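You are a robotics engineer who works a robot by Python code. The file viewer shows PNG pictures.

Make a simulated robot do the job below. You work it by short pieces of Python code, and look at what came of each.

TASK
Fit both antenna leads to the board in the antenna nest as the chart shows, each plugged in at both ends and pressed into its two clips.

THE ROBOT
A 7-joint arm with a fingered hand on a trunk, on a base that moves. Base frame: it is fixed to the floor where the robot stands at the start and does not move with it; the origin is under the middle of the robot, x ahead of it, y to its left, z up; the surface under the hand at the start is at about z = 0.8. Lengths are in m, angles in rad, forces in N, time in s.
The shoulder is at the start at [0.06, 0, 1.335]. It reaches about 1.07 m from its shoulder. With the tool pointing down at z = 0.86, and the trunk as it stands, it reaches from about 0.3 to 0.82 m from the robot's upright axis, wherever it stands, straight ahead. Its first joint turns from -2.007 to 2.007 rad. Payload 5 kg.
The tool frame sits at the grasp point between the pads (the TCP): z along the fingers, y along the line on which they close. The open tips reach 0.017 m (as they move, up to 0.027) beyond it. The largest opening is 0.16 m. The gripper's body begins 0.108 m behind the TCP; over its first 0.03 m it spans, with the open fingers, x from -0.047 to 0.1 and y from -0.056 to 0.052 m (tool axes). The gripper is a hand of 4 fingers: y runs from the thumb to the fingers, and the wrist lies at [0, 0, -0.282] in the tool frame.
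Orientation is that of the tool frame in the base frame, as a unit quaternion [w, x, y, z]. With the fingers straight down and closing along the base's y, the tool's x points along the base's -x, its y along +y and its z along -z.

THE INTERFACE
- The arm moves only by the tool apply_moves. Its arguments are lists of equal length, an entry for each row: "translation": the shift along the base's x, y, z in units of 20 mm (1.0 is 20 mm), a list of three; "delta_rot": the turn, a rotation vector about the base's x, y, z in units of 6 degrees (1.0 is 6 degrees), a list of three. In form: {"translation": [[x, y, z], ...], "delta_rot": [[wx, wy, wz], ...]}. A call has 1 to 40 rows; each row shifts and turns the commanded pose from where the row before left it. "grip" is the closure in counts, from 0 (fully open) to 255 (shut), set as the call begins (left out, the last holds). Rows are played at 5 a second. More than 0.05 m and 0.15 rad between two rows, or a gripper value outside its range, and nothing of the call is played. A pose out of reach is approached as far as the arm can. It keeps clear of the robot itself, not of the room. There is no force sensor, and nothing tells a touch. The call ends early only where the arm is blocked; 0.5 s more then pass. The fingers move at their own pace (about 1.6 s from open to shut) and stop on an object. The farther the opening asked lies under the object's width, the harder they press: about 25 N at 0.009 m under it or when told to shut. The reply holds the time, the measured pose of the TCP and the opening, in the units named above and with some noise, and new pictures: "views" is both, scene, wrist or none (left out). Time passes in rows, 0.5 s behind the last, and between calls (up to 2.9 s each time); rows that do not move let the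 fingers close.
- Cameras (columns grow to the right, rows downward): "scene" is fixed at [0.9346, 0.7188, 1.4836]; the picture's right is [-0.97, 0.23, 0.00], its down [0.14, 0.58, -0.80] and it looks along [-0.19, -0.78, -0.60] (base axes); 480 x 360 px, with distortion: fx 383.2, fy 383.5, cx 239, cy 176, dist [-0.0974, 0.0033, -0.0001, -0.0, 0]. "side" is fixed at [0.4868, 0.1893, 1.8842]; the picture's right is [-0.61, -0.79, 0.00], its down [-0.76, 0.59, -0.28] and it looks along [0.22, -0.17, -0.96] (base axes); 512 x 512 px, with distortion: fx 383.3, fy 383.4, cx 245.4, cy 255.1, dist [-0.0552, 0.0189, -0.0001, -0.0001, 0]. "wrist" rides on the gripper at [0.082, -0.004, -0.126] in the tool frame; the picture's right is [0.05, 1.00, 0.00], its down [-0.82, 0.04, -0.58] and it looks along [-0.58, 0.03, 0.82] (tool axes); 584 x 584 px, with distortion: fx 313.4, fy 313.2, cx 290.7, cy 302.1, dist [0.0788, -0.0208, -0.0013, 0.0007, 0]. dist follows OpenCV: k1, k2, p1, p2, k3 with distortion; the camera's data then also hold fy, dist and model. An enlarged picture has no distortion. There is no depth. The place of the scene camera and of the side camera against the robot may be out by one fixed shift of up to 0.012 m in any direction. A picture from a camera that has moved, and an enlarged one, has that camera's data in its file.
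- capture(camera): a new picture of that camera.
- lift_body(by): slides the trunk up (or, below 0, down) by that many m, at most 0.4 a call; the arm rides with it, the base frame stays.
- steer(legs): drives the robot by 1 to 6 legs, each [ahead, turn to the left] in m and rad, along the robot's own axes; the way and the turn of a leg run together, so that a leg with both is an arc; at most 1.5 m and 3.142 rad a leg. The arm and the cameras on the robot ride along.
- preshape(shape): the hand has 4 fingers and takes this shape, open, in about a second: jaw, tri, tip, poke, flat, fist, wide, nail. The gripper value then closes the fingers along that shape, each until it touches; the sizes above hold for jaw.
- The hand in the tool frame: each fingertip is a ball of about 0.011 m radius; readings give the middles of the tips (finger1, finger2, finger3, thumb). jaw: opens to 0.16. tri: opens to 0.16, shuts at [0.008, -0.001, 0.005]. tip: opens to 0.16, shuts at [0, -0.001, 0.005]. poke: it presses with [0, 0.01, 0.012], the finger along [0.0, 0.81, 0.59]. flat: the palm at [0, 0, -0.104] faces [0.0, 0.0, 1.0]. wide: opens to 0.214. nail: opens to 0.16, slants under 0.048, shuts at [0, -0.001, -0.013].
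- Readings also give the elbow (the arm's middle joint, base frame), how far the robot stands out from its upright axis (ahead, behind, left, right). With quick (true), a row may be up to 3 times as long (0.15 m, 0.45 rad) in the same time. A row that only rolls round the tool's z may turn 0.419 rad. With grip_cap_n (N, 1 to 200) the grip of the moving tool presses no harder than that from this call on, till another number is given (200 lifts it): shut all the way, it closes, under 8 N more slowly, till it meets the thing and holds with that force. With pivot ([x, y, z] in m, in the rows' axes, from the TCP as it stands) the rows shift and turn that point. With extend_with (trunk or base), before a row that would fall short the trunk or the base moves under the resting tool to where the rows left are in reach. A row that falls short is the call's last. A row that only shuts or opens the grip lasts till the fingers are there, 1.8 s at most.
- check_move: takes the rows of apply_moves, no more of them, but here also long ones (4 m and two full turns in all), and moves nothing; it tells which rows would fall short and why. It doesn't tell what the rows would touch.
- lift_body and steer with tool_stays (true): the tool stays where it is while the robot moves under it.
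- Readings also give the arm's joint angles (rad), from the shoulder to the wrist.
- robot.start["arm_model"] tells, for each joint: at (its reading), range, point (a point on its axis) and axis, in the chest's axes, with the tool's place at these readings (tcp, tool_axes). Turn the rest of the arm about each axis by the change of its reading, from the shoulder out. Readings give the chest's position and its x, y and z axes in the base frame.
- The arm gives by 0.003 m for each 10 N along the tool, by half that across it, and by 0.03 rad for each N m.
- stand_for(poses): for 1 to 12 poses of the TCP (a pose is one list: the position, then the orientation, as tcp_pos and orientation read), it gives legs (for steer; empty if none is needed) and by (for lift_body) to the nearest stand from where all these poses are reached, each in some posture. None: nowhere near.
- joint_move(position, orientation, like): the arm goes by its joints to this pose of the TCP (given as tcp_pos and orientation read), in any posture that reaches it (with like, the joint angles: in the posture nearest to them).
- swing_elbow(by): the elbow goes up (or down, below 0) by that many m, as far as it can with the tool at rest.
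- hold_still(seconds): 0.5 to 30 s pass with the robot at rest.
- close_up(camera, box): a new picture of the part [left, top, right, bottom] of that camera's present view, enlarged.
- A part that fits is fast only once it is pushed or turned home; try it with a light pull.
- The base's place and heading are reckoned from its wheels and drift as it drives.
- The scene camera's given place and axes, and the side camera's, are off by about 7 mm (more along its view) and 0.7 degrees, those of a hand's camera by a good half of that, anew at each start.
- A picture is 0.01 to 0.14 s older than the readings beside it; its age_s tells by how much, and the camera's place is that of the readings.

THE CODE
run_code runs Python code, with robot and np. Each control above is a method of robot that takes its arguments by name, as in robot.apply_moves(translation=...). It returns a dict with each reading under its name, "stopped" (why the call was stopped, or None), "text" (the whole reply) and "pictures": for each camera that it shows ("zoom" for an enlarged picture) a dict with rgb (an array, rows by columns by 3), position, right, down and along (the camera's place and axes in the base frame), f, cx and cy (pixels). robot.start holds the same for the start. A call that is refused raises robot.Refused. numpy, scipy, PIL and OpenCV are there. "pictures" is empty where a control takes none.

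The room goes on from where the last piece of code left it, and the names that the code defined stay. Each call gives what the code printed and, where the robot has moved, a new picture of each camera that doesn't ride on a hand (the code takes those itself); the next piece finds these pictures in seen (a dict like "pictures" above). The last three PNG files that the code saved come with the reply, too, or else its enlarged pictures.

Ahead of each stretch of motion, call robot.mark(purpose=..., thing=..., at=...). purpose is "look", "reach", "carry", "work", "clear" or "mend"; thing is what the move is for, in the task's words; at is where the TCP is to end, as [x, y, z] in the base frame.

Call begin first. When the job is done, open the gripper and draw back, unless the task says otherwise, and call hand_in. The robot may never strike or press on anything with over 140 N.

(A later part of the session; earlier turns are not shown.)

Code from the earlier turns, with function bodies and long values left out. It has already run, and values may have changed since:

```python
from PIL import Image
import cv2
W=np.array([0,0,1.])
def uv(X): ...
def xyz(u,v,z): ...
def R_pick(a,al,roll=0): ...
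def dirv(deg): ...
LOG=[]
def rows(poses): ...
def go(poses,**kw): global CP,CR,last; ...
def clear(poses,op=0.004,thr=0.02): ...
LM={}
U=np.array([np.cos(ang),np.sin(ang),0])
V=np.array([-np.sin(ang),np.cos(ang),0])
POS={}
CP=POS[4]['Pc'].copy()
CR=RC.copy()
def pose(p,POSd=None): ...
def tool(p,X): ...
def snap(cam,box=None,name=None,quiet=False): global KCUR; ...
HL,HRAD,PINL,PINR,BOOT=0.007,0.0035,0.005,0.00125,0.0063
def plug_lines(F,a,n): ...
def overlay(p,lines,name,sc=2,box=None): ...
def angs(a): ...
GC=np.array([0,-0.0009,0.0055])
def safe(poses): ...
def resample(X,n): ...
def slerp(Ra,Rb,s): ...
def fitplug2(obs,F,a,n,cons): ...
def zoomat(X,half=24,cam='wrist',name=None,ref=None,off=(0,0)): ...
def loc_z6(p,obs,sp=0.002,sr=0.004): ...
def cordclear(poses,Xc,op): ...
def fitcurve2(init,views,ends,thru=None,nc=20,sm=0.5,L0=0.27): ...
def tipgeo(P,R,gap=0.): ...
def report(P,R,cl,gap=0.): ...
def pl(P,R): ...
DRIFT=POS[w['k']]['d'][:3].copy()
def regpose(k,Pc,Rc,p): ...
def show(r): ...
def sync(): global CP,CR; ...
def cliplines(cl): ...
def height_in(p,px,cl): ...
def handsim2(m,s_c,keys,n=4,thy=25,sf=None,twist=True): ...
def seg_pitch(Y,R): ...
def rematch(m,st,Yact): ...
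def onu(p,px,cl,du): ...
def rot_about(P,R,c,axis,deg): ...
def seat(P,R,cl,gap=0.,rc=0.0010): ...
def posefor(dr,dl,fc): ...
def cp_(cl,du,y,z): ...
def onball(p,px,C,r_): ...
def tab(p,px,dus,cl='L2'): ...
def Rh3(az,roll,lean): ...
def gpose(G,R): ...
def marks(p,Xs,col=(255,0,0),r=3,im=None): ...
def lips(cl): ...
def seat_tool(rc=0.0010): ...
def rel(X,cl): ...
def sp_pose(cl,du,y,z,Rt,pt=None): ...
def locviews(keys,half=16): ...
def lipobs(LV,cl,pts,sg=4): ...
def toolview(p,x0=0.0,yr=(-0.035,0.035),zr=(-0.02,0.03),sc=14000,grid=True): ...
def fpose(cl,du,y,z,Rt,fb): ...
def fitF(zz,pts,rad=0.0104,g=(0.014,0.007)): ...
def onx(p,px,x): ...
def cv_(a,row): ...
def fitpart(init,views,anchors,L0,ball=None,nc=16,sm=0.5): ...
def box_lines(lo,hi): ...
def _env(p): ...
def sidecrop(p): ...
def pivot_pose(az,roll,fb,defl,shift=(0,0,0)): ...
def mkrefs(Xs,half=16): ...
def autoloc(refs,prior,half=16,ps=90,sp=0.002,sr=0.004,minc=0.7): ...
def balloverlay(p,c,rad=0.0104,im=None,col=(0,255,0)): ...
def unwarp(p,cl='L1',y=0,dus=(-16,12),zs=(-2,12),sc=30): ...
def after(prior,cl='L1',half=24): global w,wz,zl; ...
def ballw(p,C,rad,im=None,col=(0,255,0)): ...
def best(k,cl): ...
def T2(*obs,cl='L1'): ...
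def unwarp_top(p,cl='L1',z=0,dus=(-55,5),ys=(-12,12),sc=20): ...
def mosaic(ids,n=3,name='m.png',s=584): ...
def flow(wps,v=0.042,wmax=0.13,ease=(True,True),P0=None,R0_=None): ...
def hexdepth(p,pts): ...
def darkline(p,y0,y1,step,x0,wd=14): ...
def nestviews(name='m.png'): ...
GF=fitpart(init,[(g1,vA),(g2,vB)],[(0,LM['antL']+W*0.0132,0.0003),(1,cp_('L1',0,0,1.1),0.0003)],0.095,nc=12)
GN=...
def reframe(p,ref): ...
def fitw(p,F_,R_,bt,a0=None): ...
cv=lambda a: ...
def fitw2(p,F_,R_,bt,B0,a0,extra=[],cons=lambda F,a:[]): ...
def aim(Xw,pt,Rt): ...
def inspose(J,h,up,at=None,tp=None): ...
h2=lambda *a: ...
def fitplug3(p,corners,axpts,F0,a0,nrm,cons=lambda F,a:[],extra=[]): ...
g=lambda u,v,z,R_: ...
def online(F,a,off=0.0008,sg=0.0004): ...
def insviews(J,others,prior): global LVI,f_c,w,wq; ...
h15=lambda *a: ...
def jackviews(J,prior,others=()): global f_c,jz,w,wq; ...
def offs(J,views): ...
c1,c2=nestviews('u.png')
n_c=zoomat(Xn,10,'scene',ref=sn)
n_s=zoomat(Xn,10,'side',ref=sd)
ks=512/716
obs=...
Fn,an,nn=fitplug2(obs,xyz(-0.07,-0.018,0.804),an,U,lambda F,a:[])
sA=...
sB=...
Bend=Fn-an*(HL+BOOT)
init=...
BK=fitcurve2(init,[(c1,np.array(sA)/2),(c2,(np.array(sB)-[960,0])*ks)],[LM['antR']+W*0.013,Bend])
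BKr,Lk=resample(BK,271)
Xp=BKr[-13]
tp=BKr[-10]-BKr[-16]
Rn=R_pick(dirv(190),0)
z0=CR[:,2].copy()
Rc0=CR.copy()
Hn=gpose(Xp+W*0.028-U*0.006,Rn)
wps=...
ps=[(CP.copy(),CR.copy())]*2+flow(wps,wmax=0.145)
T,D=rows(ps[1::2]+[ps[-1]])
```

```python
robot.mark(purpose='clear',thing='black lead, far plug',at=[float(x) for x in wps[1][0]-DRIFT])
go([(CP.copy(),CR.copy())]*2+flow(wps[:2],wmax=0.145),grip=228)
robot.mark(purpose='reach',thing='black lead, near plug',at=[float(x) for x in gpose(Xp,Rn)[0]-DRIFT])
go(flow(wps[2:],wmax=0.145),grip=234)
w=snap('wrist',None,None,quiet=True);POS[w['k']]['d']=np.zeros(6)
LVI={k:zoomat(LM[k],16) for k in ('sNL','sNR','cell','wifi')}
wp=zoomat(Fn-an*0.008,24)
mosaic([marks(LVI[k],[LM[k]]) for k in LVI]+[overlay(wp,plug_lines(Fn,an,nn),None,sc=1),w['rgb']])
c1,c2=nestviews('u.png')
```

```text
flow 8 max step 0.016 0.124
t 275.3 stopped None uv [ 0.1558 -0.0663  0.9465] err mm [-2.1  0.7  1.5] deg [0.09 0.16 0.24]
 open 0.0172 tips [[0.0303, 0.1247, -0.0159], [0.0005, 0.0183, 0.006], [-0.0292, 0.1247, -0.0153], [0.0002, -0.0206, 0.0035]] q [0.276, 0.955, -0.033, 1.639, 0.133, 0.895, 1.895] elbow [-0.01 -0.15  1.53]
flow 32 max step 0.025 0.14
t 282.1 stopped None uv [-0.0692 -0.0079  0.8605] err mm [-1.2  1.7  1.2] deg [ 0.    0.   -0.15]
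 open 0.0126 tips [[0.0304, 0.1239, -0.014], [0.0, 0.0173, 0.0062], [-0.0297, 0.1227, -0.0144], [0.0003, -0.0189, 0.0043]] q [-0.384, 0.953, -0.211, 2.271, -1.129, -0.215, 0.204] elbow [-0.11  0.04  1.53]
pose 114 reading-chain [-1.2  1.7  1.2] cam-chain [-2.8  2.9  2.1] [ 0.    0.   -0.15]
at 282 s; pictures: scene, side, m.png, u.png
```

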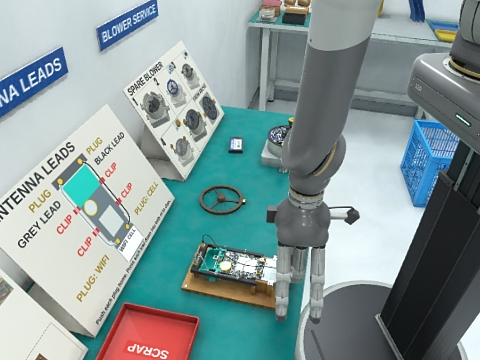

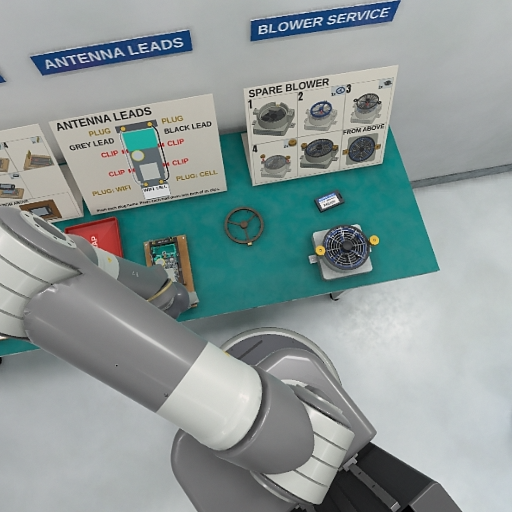

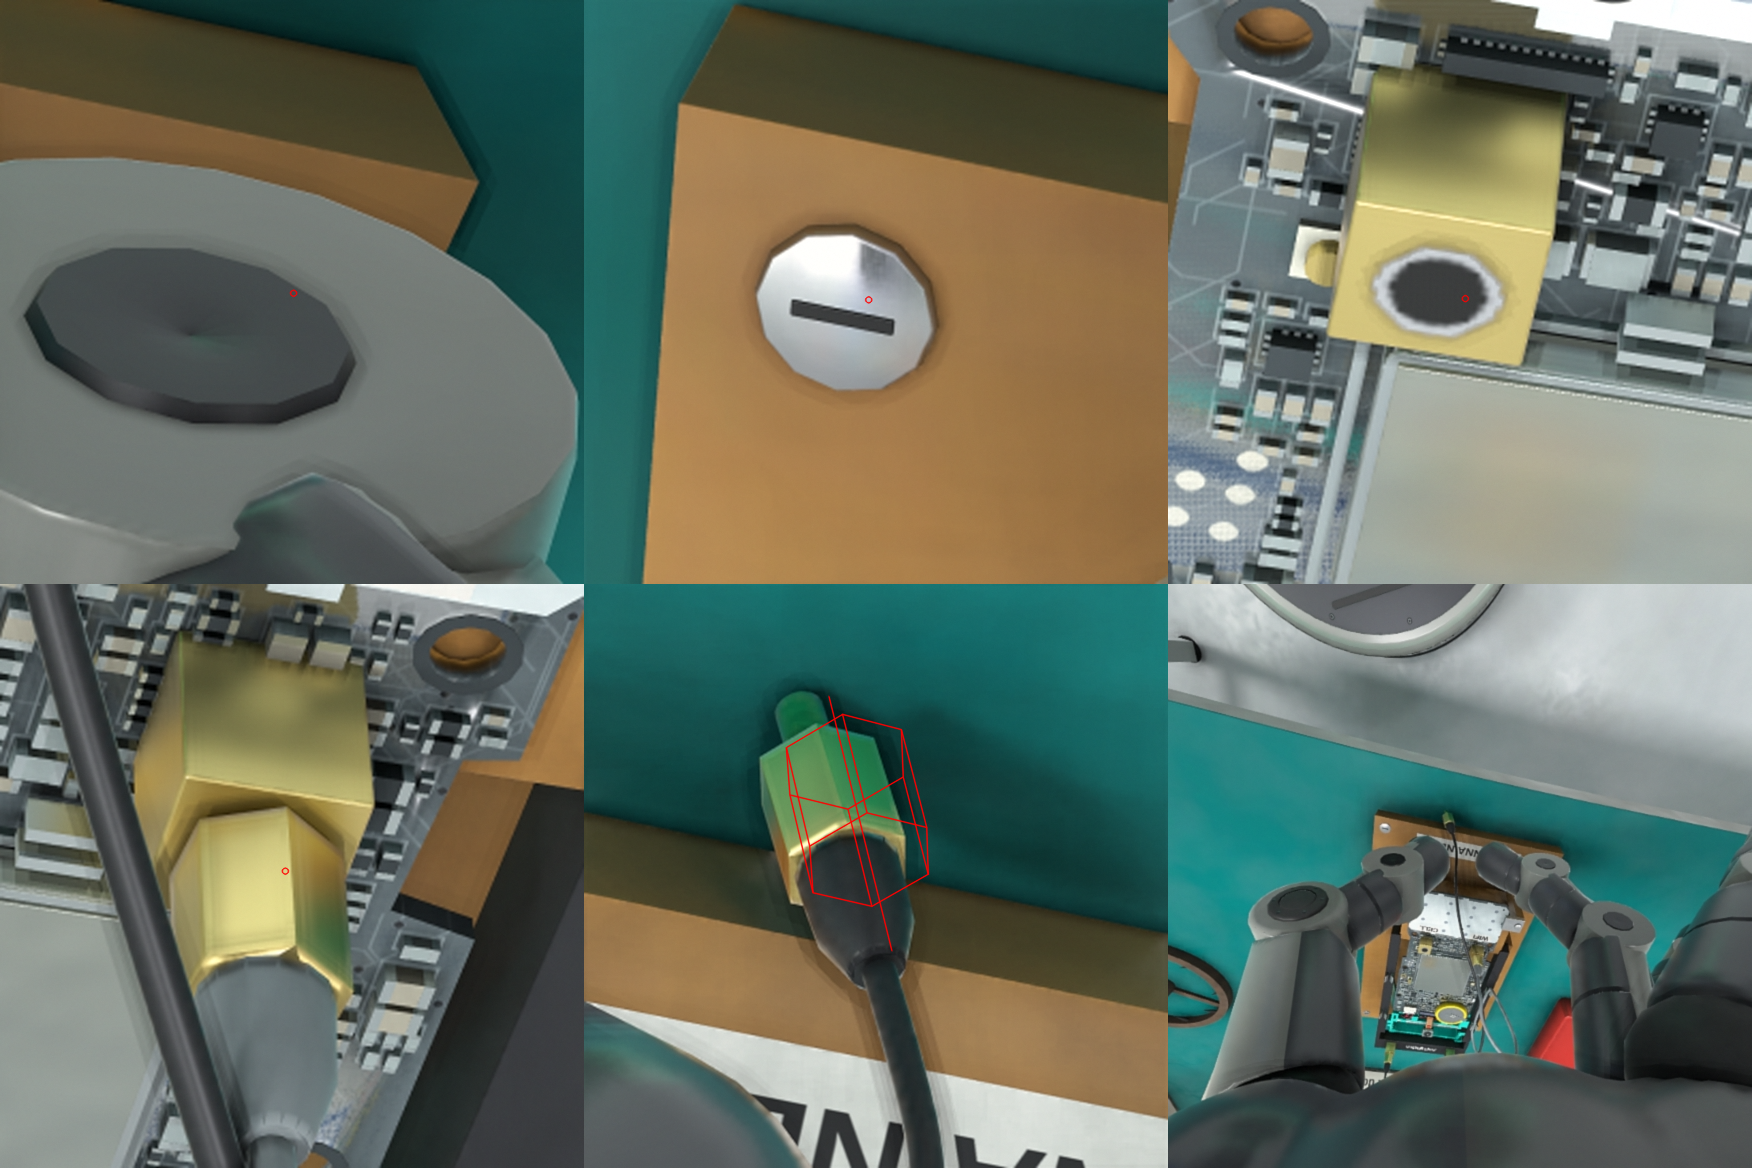

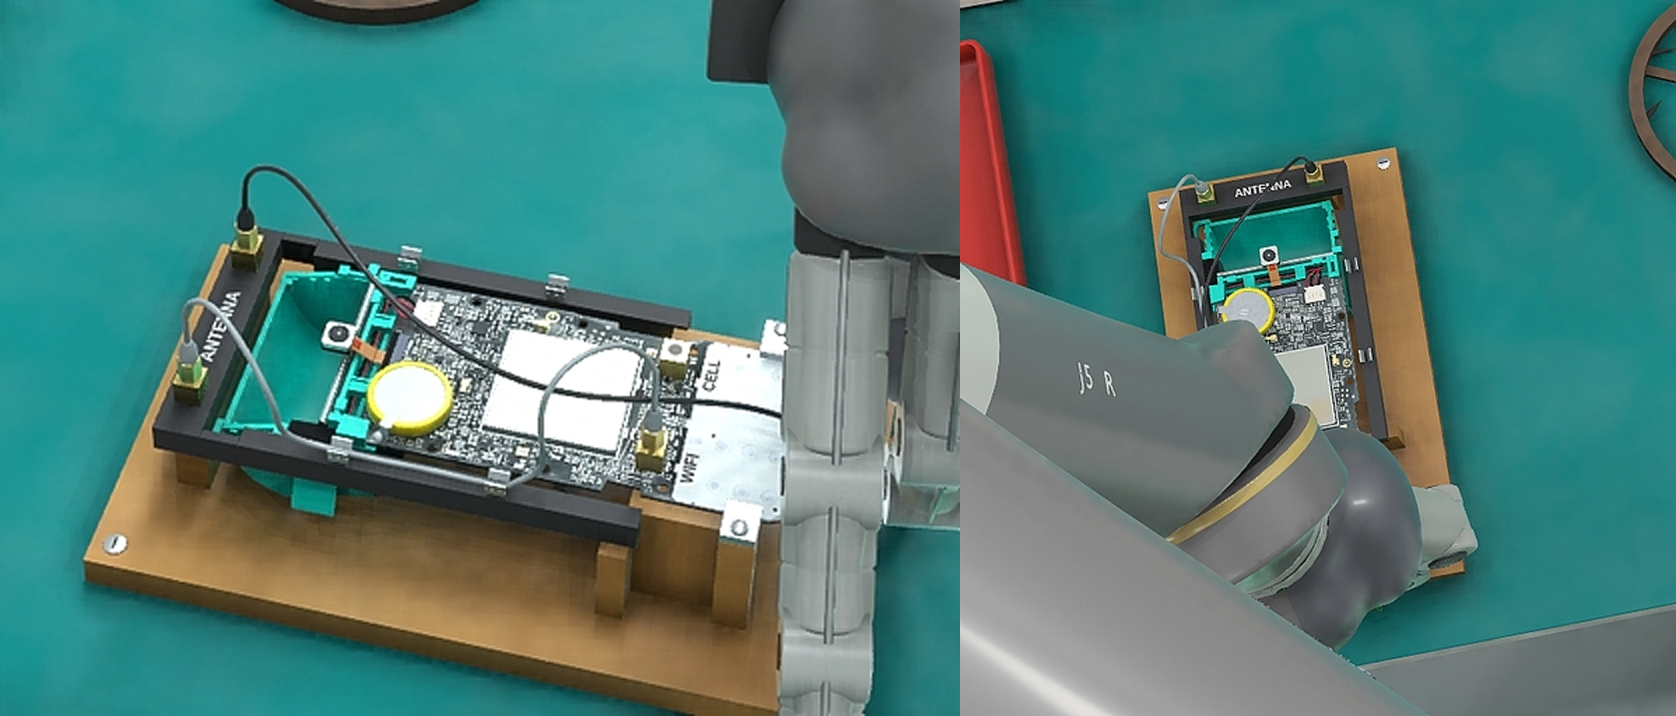

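```python
LVI['cam']=zoomat(LM['cam'],16)
ob_=[(LM['sNR'],(258,317),LVI['sNR'],6),(LM['cell'],(269,292),LVI['cell'],3)]
loc_z6(w,ob_)
wp2=zoomat(Xp,44)
mosaic([marks(LVI['cam'],[LM['cam']]),overlay(wp,plug_lines(Fn,an,nn),None,sc=1),marks(wp2,BKr[-60::4],r=1,im=marks(wp2,[Xp],col=(0,255,0)))])
```

```text
loc [-0.9   1.67  1.51  0.83 -0.48 -1.27] [ 0.2 -0.4 -0.1  0.2]
at 282 s; pictures: m.png
```

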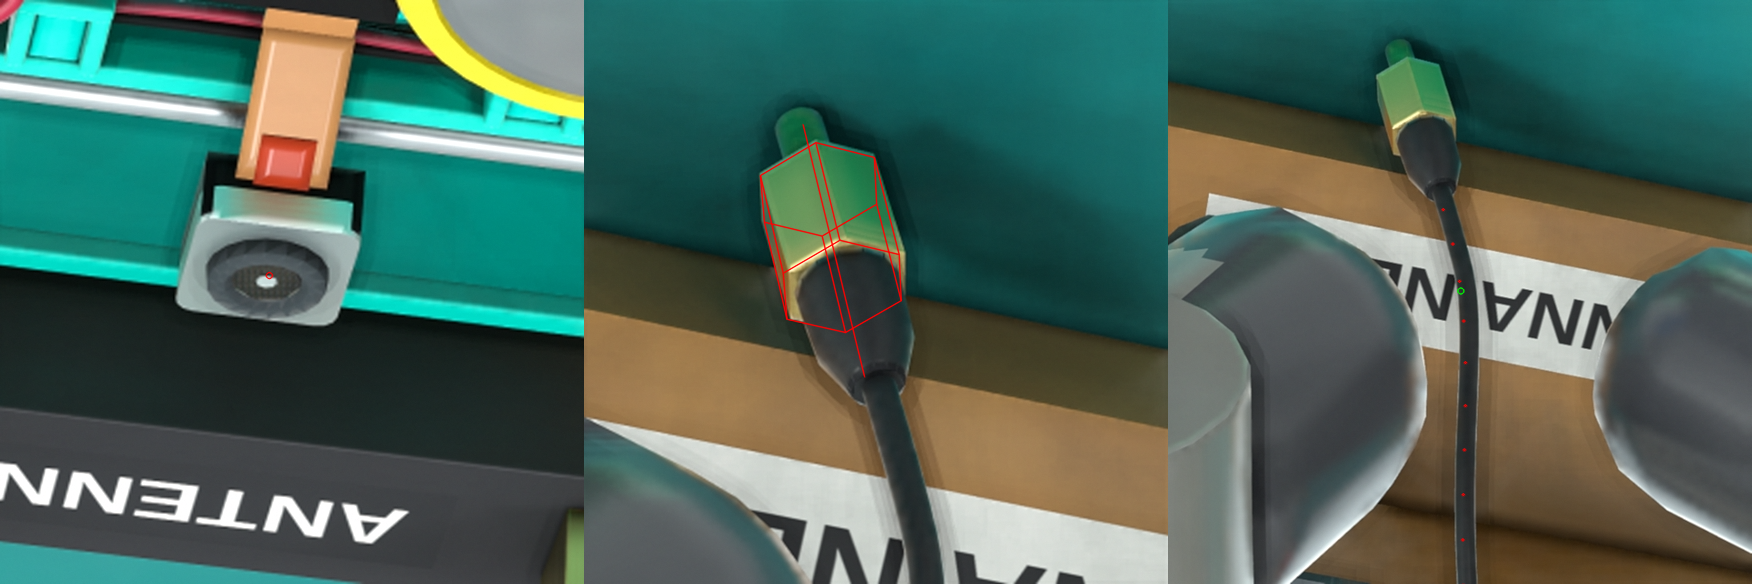

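```python
loc_z6(w,ob_+[(LM['cam'],(267,281),LVI['cam'],5)])
d114=POS[w['k']]['d'].copy()
Pc_,Rc_,Pt=aim(Xp+V*0.0003,GC,Rn)
ps=flow([(Pc_+W*0.010-U*0.003,Rc_,0.012),(Pc_,Rc_,0.007)])
go(ps)
w=snap('wrist',None,None,quiet=True);POS[w['k']]['d']=d114.copy()
LVI={k:zoomat(LM[k],16) for k in ('sNR','cell','cam')}
wp=snap('wrist',[243,205,339,301],None,quiet=True);P,R=pose(w)
mosaic([marks(LVI[k],[LM[k]]) for k in LVI]+[marks(wp,[P+R@GC],im=overlay(wp,plug_lines(Fn,an,nn),None,sc=1))],n=2)
print(tool(w,Xp))
```

```text
loc [-0.78  1.59  1.48  1.53  1.1  -0.85] [ 0.3 -0.6 -0.1  0.4  0.1 -0.3]
flow 5 max step 0.011 0.002
t 283.4 stopped None uv [-0.0597 -0.0089  0.8301] err mm [-0.2  1.5  1. ] deg [0.17 0.05 0.15]
 open 0.0126 tips [[0.0304, 0.1239, -0.014], [0.0, 0.0173, 0.0062], [-0.0297, 0.1227, -0.0144], [0.0003, -0.0189, 0.0043]] q [-0.405, 1.052, -0.243, 2.206, -1.052, -0.271, 0.164] elbow [-0.11  0.05  1.5 ]
pose 115 reading-chain [-0.2  1.5  1. ] cam-chain [-2.9  3.5  0.6] [0.17 0.05 0.15]
[ 0.0002 -0.0013  0.0051]
at 283 s; pictures: scene, side, m.png
```

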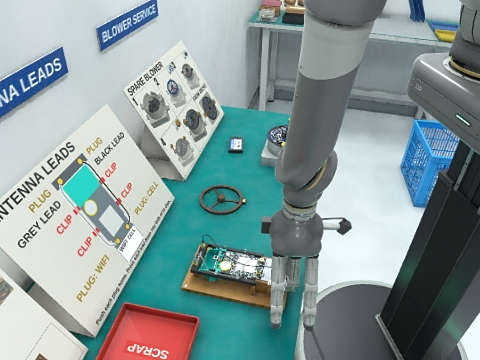

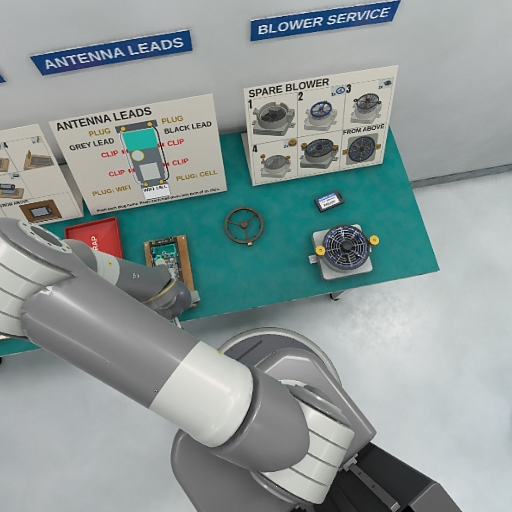

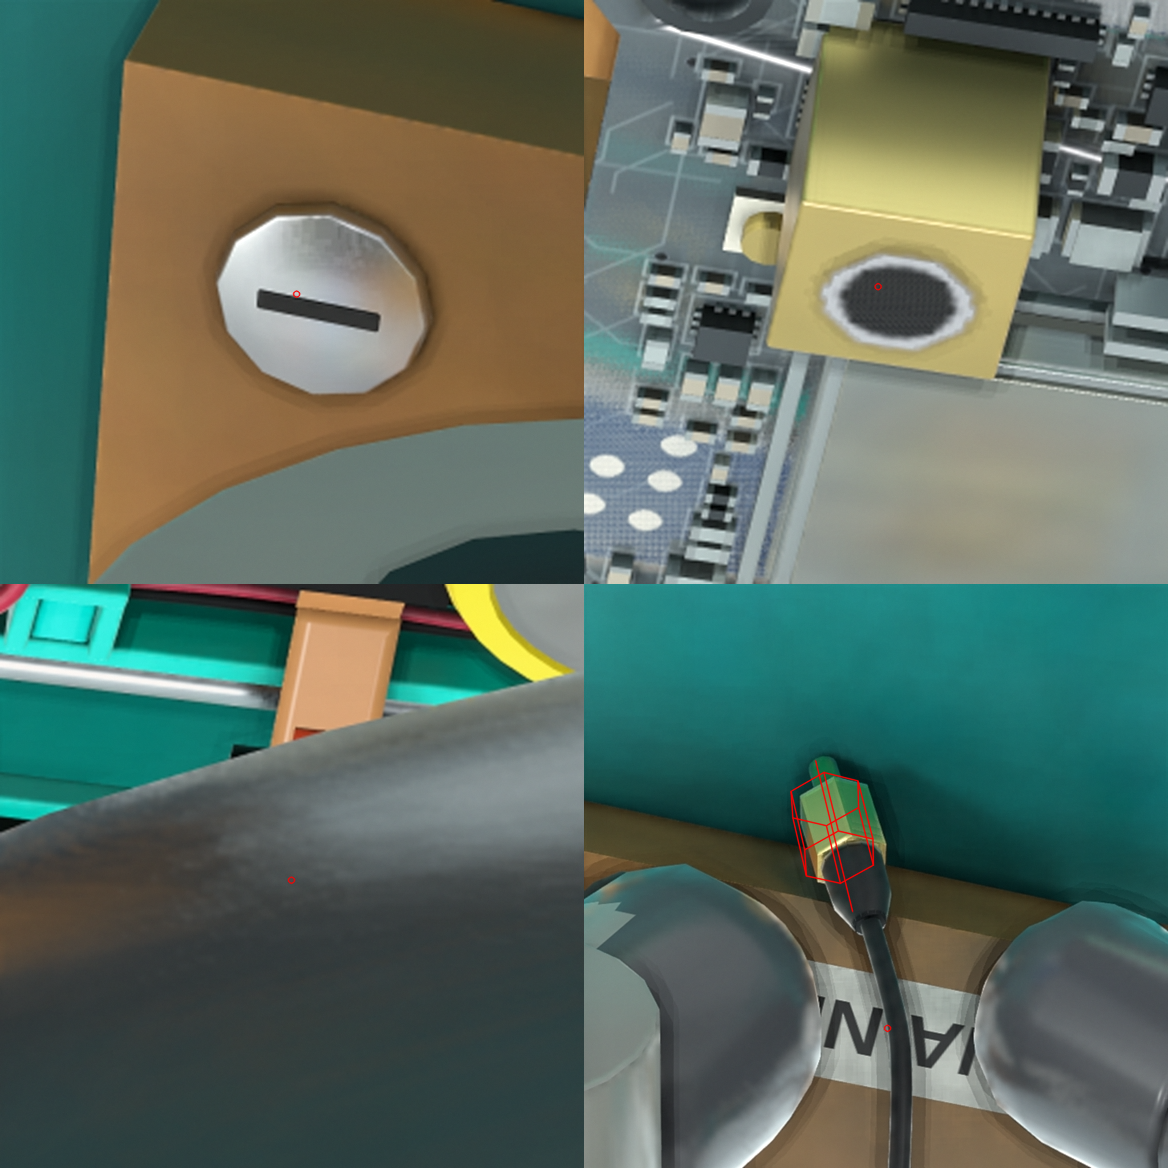

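```python
loc_z6(w,[(LM['sNR'],(318,310),LVI['sNR'],6),(LM['cell'],(314,302),LVI['cell'],3)]);d115=POS[w['k']]['d'].copy()
go([(CP+CR@np.array([0,0.0006,0]),CR.copy())]*4,grip=255,grip_cap_n=5)
w=snap('wrist',None,None,quiet=True);POS[w['k']]['d']=d115.copy();wa=snap('wrist',[243,205,339,301],None,quiet=True)
P,R=pose(w);print(uv(P+R@GC))
robot.mark(purpose='carry',thing='black lead, near plug',at=[float(x) for x in CP-U*0.013-DRIFT])
go(flow([(CP+W*0.004-U*0.003,CR.copy(),0.003),(CP+W*0.0045-U*0.013-V*0.003,CR.copy(),0.004)]))
w=snap('wrist',None,None,quiet=True);POS[w['k']]['d']=d115.copy();wp=snap('wrist',[243,205,339,301],None,quiet=True)
sd=snap('side',None,None,quiet=True);sn=snap('scene',None,None,quiet=True)
Xn=xyz(-0.08,-0.02,0.812);n_c=zoomat(Xn,10,'scene',ref=sn);n_s=zoomat(Xn,10,'side',ref=sd)
mosaic([wa,wp,n_c,n_s],n=2)
```

```text
loc [-1.36  0.98  1.06  0.04 -0.22 -0.43] [ 0.  -0.2  0.   0.1]
t 285.1 stopped None uv [-0.0608 -0.0088  0.831 ] err mm [-1.3  1.5  1.9] deg [0.17 0.05 0.15]
 open 0.0 tips [[0.0301, 0.1133, -0.0069], [-0.0003, 0.0067, 0.0078], [-0.0306, 0.1138, -0.0061], [-0.0008, -0.0089, 0.0049]] q [-0.407, 1.051, -0.243, 2.208, -1.051, -0.271, 0.162] elbow [-0.11  0.05  1.5 ]
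pose 116 reading-chain [-1.3  1.5  1.9] cam-chain [-3.6  3.5  1.1] [0.17 0.05 0.15]
[-0.0618 -0.0097  0.8253]
flow 6 max step 0.004 0.0
t 286.8 stopped None uv [-0.073  -0.0113  0.8351] err mm [-0.4  1.6  1.5] deg [0.17 0.05 0.15]
 open 0.0 tips [[0.0303, 0.1068, -0.0021], [-0.0003, 0.0067, 0.0078], [-0.0306, 0.1138, -0.0061], [-0.0008, -0.0089, 0.0049]] q [-0.452, 1.047, -0.269, 2.244, -0.979, -0.309, 0.138] elbow [-0.12  0.06  1.5 ]
pose 117 reading-chain [-0.4  1.6  1.5] cam-chain [-2.2  1.9  0.5] [0.17 0.05 0.15]
at 287 s; pictures: scene, side, m.png
```

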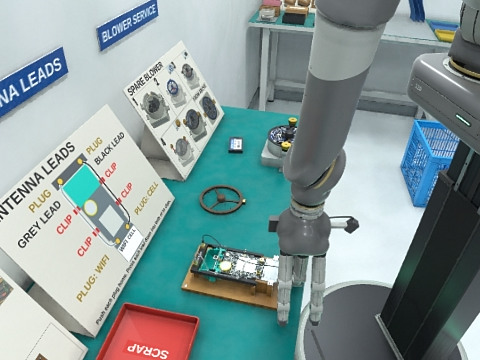

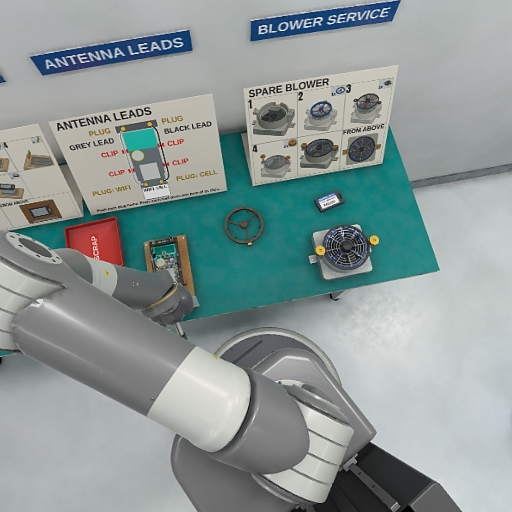

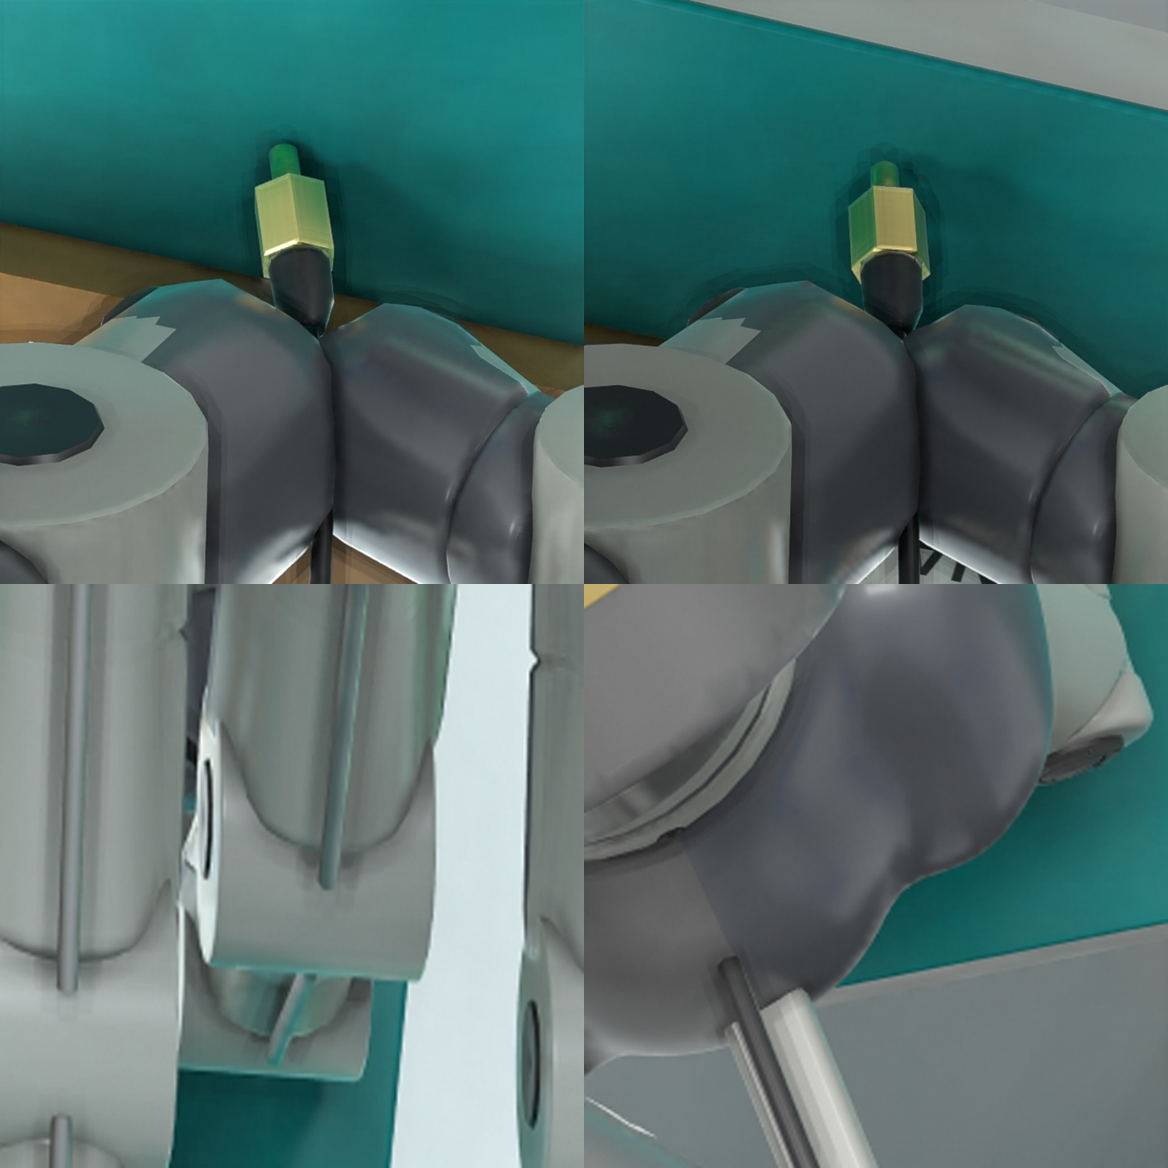

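```python
wq=snap('wrist',[269,220,317,268],None,quiet=True)
LVI={k:zoomat(LM[k],16) for k in ('sNR','cell')}
Image.fromarray(np.hstack([cv2.resize(wq['rgb'],None,fx=2,fy=2,interpolation=cv2.INTER_CUBIC),np.vstack([marks(LVI[k],[LM[k]]) for k in LVI])])).save('m.png')
```

```text
at 287 s; pictures: m.png
```

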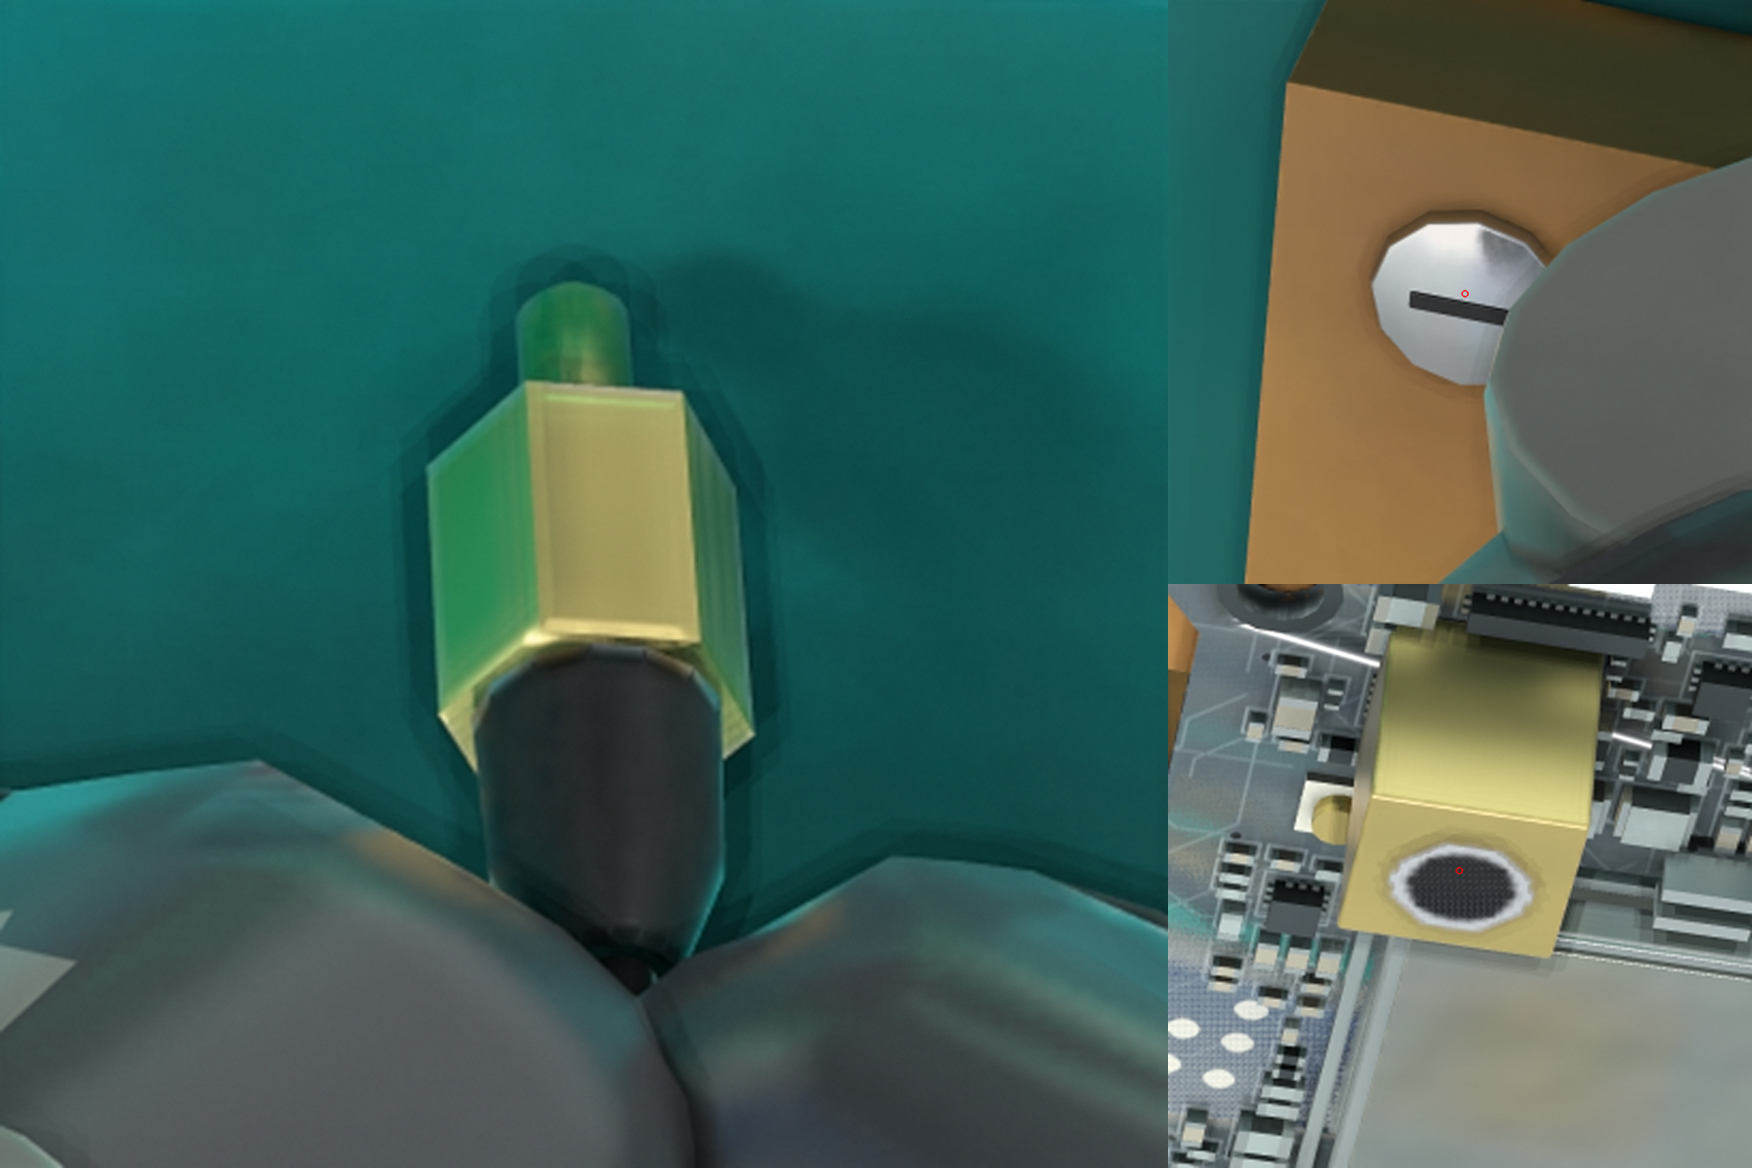

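```python
loc_z6(w,[(LM['sNR'],(298,308),LVI['sNR'],6),(LM['cell'],(293,303),LVI['cell'],3)]);d117=POS[w['k']]['d'].copy()
P,R=pose(w)
cn=[(0,0,h2((527,380))[0]),(0,60,h2((683,392))[0]),(0,-60,h2((428,468))[0]),(0,120,h2((735,487))[0]),(1,0,h2((537,628))[0]),(1,60,h2((698,642))[0]),(1,-60,h2((440,714))[0]),(1,120,h2((754,735))[0])]
ax=[(PINL,h2((572,318))[0],4)]
a0=R@np.array([0.35,0,0.94]);a0/=np.linalg.norm(a0)
Fn,an,nn=fitplug3(wq,cn,ax,P+R@GC+a0*0.025,a0,R@np.array([0.92,-0.38,0]))
print('boot end tool',(tool(w,Fn-an*(HL+BOOT))*1e3).round(1),uv(Fn-an*(HL+BOOT)),'pinch',uv(P+R@GC))
```

```text
loc [-1.62  0.92  0.52  0.03 -0.16 -0.3 ] [-0.  -0.2  0.   0.1]
res [-0.5  0.7 -0.1  0.3 -0.2 -0.5  0.8  0.5  0.6  0.8  0.3 -0.6 -0.7 -0.3 -0.1 -0.6  0.2 -0.8]
  tip tool [13.6 -1.7 31.1] axis [ 0.43  -0.065  0.9  ] tip [-0.0876 -0.0162  0.8035] az -161.1 droop 64.3
boot end tool [ 5.9 -0.6 15. ] [-0.0802 -0.0137  0.8196] pinch [-0.0744 -0.013   0.8291]
at 287 s; pictures: none, as the robot has not moved
```

```python
P,R=pose(w);G0=P+R@GC;C0=CP.copy()
gp=lambda u,v,z:(C0+xyz(u,v,z)-G0,CR.copy())
ps=flow([(*gp(-0.0728,-0.013,0.8248),0.0022),(*gp(-0.080,-0.0147,0.8268),0.003),(*gp(-0.086,-0.016,0.8275),0.003),(*gp(-0.0935,-0.017,0.8265),0.003)])
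go(ps)
w=snap('wrist',None,None,quiet=True);POS[w['k']]['d']=d117.copy();wp=snap('wrist',[243,205,339,301],None,quiet=True)
sd=snap('side',None,None,quiet=True);sn=snap('scene',None,None,quiet=True)
Xn=xyz(-0.08,-0.02,0.812);n_c=zoomat(Xn,16,'scene',ref=sn);n_s=zoomat(Xn,16,'side',ref=sd)
mosaic([marks(wp,[xyz(-0.086,-0.0162,0.7995)]),w['rgb'],n_c,n_s],n=2)
```

```text
flow 11 max step 0.004 0.0
t 289.7 stopped None uv [-0.0927 -0.015   0.8329] err mm [-0.7  2.2  1.9] deg [0.17 0.05 0.15]
 open 0.0 tips [[0.031, 0.1094, -0.0023], [-0.0003, 0.0067, 0.0078], [-0.0305, 0.1098, -0.0036], [-0.0008, -0.0089, 0.0049]] q [-0.518, 1.065, -0.298, 2.285, -0.866, -0.37, 0.101] elbow [-0.14  0.08  1.5 ]
pose 118 reading-chain [-0.7  2.2  1.9] cam-chain [-2.3  2.5  0.9] [0.17 0.05 0.15]
at 290 s; pictures: scene, side, m.png
```

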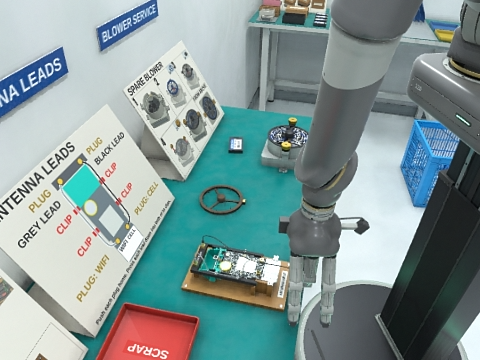

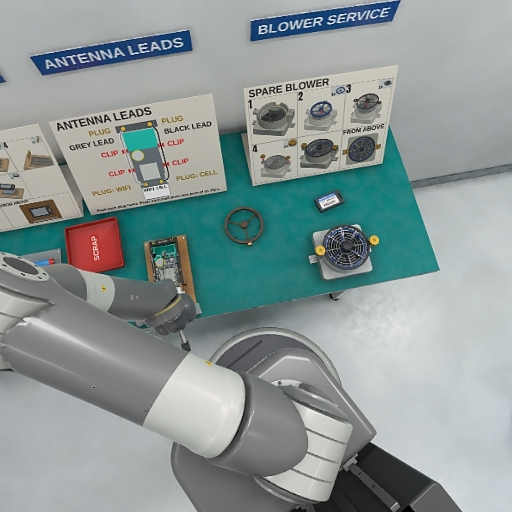

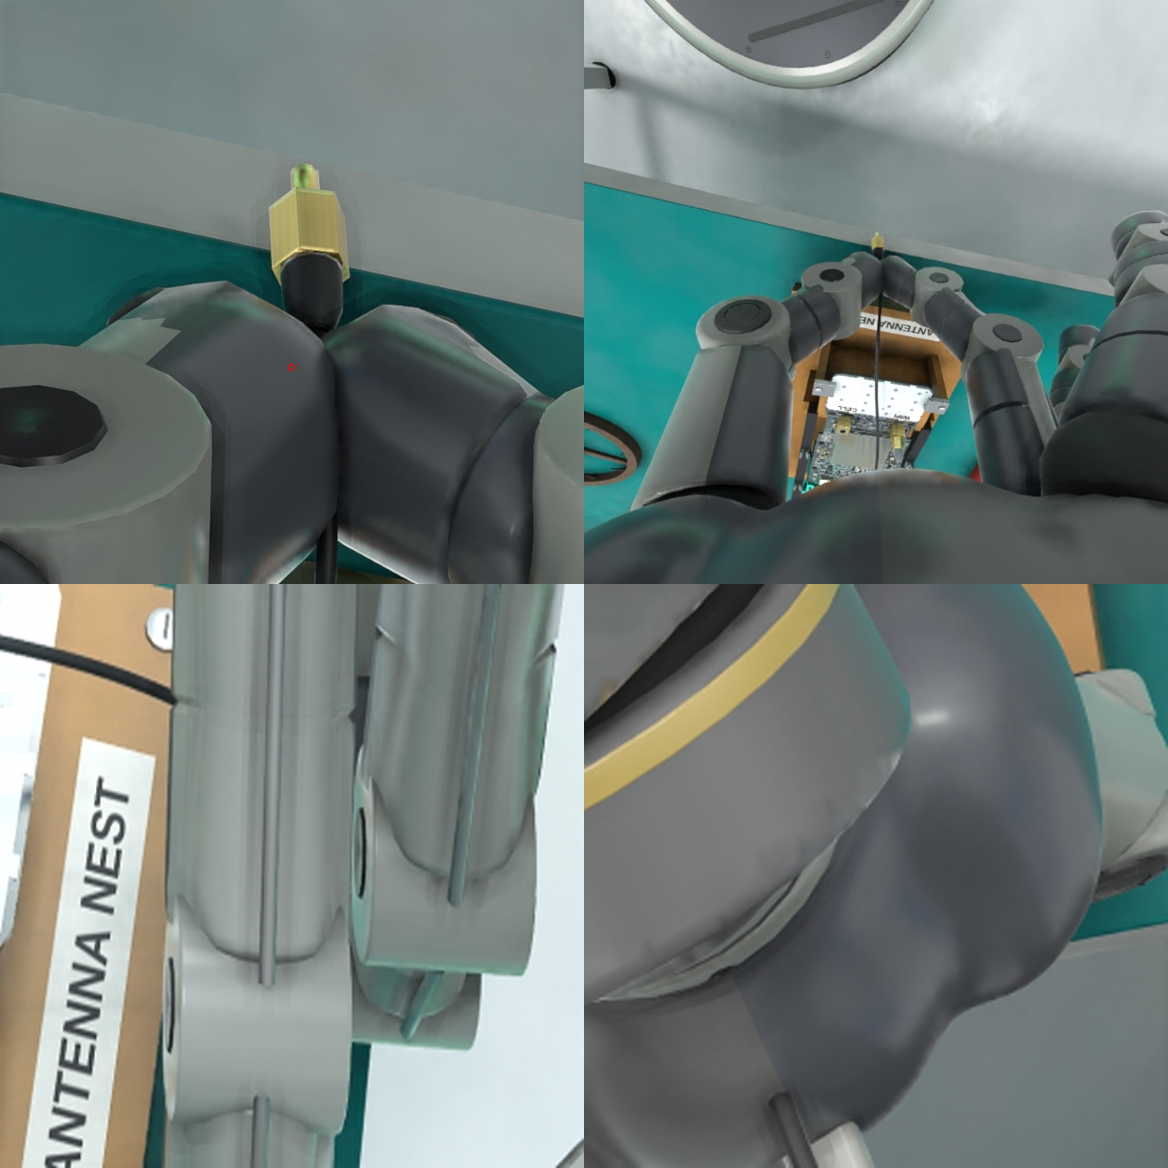

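```python
P,R=pose(w);ATn=pose(wq)[1].T@an;TIPn=tool(wq,Fn+an*PINL);offn=P-CP;print(offn)
Ph,Ri=inspose(LM['cell'],45,0.012,ATn,TIPn)
clear([inspose(LM['cell'],45,-0.0045,ATn,TIPn)],-0.002,0.012);cordclear([inspose(LM['cell'],45,-0.0045,ATn,TIPn)],GN,-0.002)
Rc0=CR.copy();g=lambda u,v,z,R_:(xyz(u,v,z)-R_@GC-offn,R_)
ps=flow([(*g(-0.089,-0.017,0.85,slerp(Rc0,Ri,0.1)),0.012),(*g(-0.066,-0.017,0.885,slerp(Rc0,Ri,0.4)),0.014),(*g(-0.025,-0.017,0.903,slerp(Rc0,Ri,0.85)),0.014),(Ph-offn,Ri,0.01)],wmax=0.1)
clear(ps,-0.002,0.012);cordclear(ps,GN,-0.002);safe(ps)
print('tip path',np.array([uv(p+offn+r@TIPn) for p,r in ps[::2]]).round(3).tolist())
robot.mark(purpose='carry',thing='black lead, near plug',at=[float(x) for x in Ph-DRIFT])
go(ps)
w=snap('wrist',None,None,quiet=True);POS[w['k']]['d']=d117.copy()
wq=snap('wrist',[269,220,317,268],None,quiet=True)
sn=snap('scene',None,None,quiet=True);f_c=zoomat(LM['cell']+W*0.012,12,'scene',ref=sn)
c1,c2=nestviews('u.png');mosaic([wq,f_c,w])
```

```text
[-0.0022  0.0019  0.0011]
clear {('nails', 'cell'): (0.0112, 0)}
cord clearance {}
flow 13 max step 0.014 0.095
clear {}
cord clearance {}
rows 13 net turn 42.4
tip path [[-0.106, -0.02, 0.807], [-0.099, -0.02, 0.829], [-0.082, -0.02, 0.852], [-0.058, -0.02, 0.866], [-0.031, -0.018, 0.874], [-0.01, -0.017, 0.871], [-0.0, -0.016, 0.866]]
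t 292.8 stopped None uv [ 0.0006 -0.018   0.8987] err mm [-1.6  0.5  0.2] deg [-0.28 -0.15  0.33]
 open 0.0 tips [[0.0296, 0.1, 0.0018], [0.0001, 0.0061, 0.0065], [-0.0303, 0.1007, 0.002], [-0.0008, -0.0089, 0.0049]] q [-0.6, 1.127, -0.641, 2.417, -0.403, -1.157, -0.538] elbow [-0.15  0.09  1.48]
pose 119 reading-chain [-1.6  0.5  0.2] cam-chain [-0.6  3.  -1.5] [-0.28 -0.15  0.33]
at 293 s; pictures: scene, side, u.png, m.png
```

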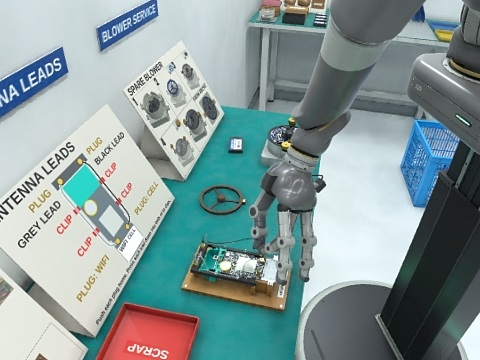

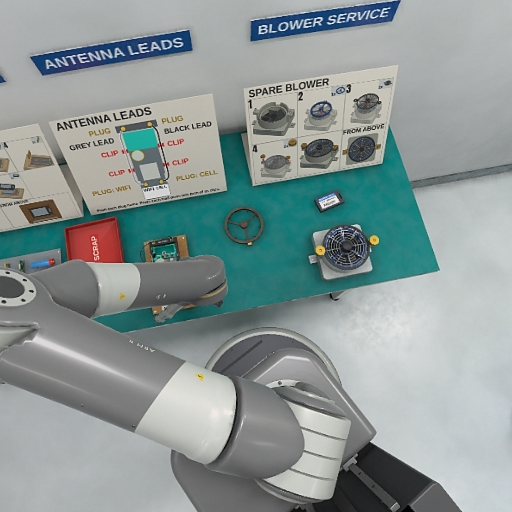

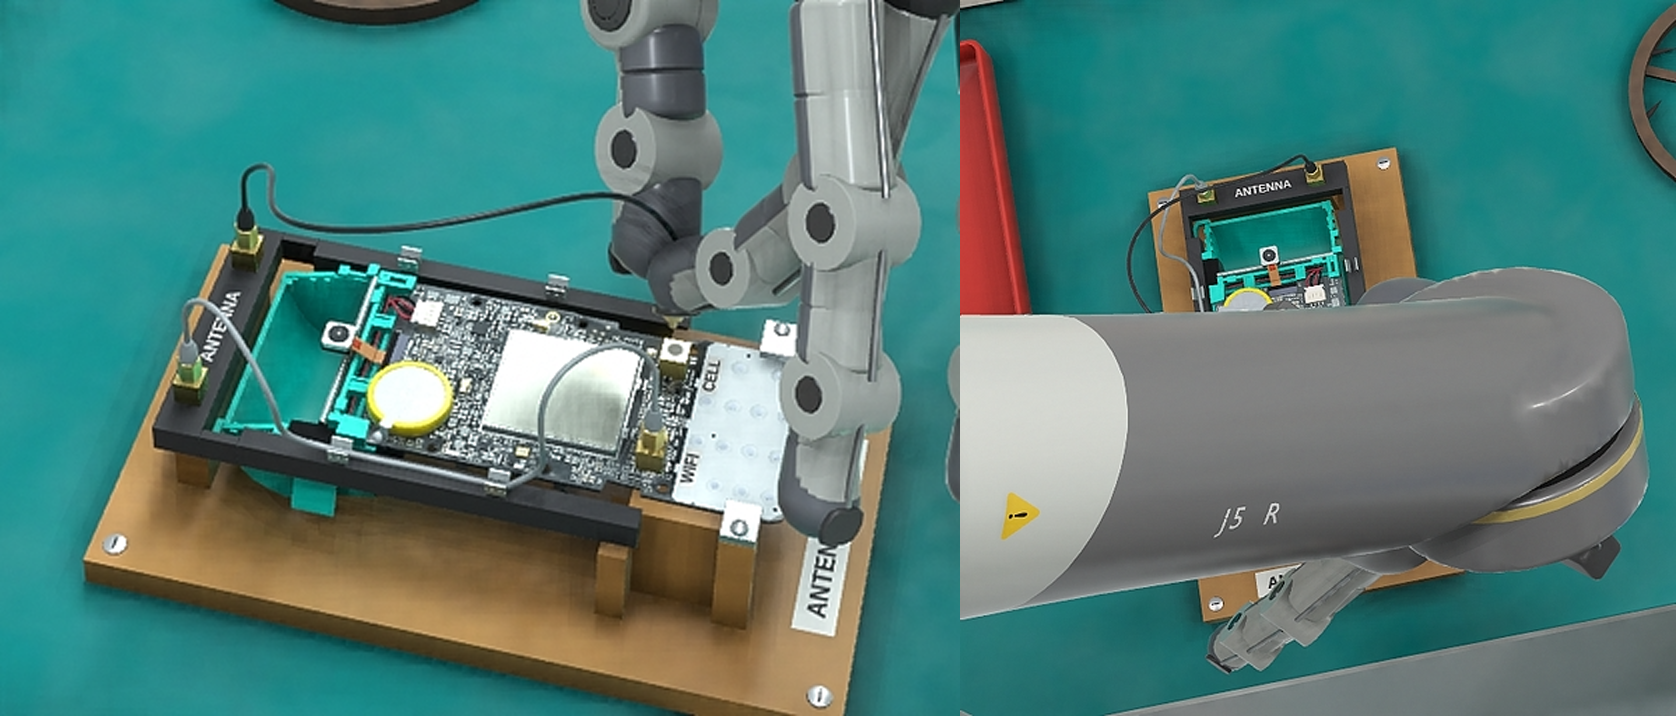

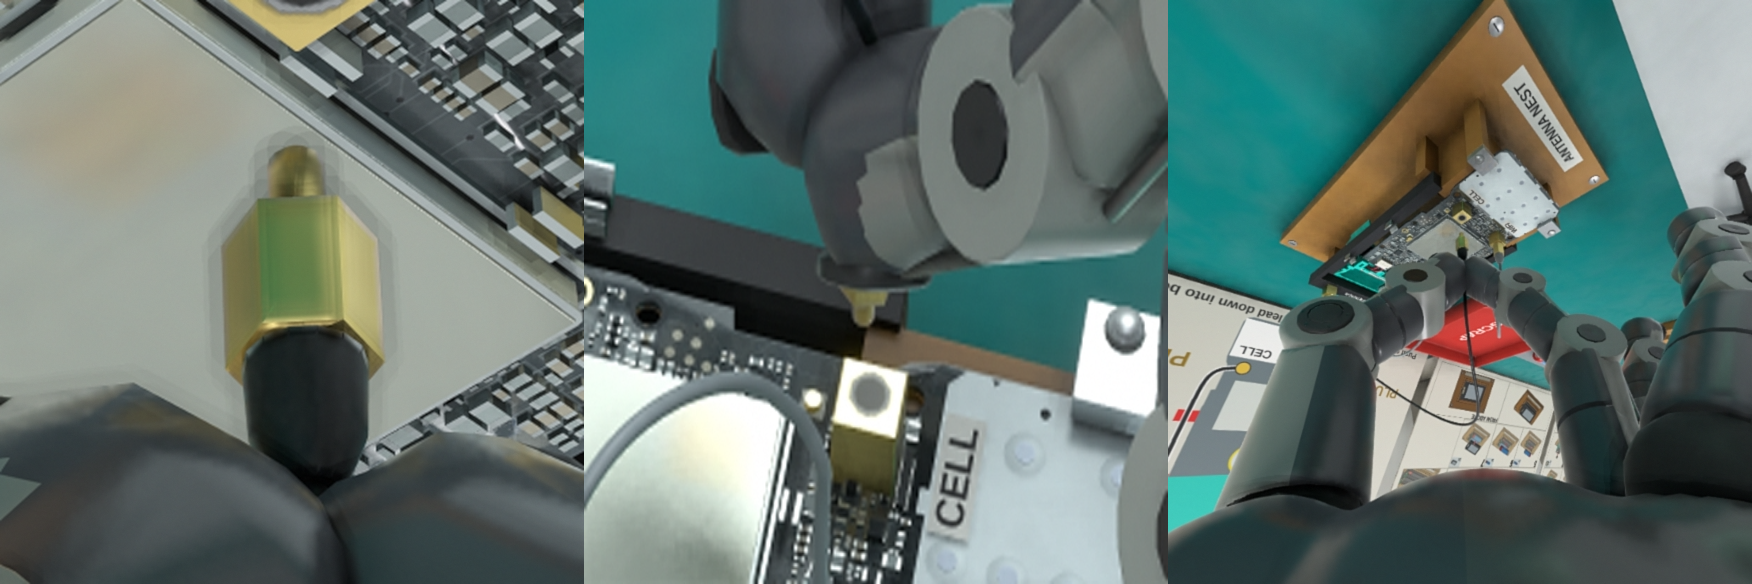

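```python
LVI={k:zoomat(LM[k],16) for k in ('cell','sNR','sNL','sFR')}
f_c=zoomat(LM['cell']+W*0.006,7,'scene',ref=sn)
mosaic([marks(LVI[k],[LM[k]]) for k in LVI],n=2,name='u.png')
Image.fromarray(np.hstack([cv2.resize(wq['rgb'],None,fx=1.5,fy=1.5,interpolation=cv2.INTER_CUBIC),np.vstack([cv2.resize(marks(f_c,[LM['cell']],r=1),None,fx=2,fy=2,interpolation=cv2.INTER_CUBIC),np.zeros((160,960,3),np.uint8)])])).save('m.png')
```

```text
at 293 s; pictures: u.png, m.png
```

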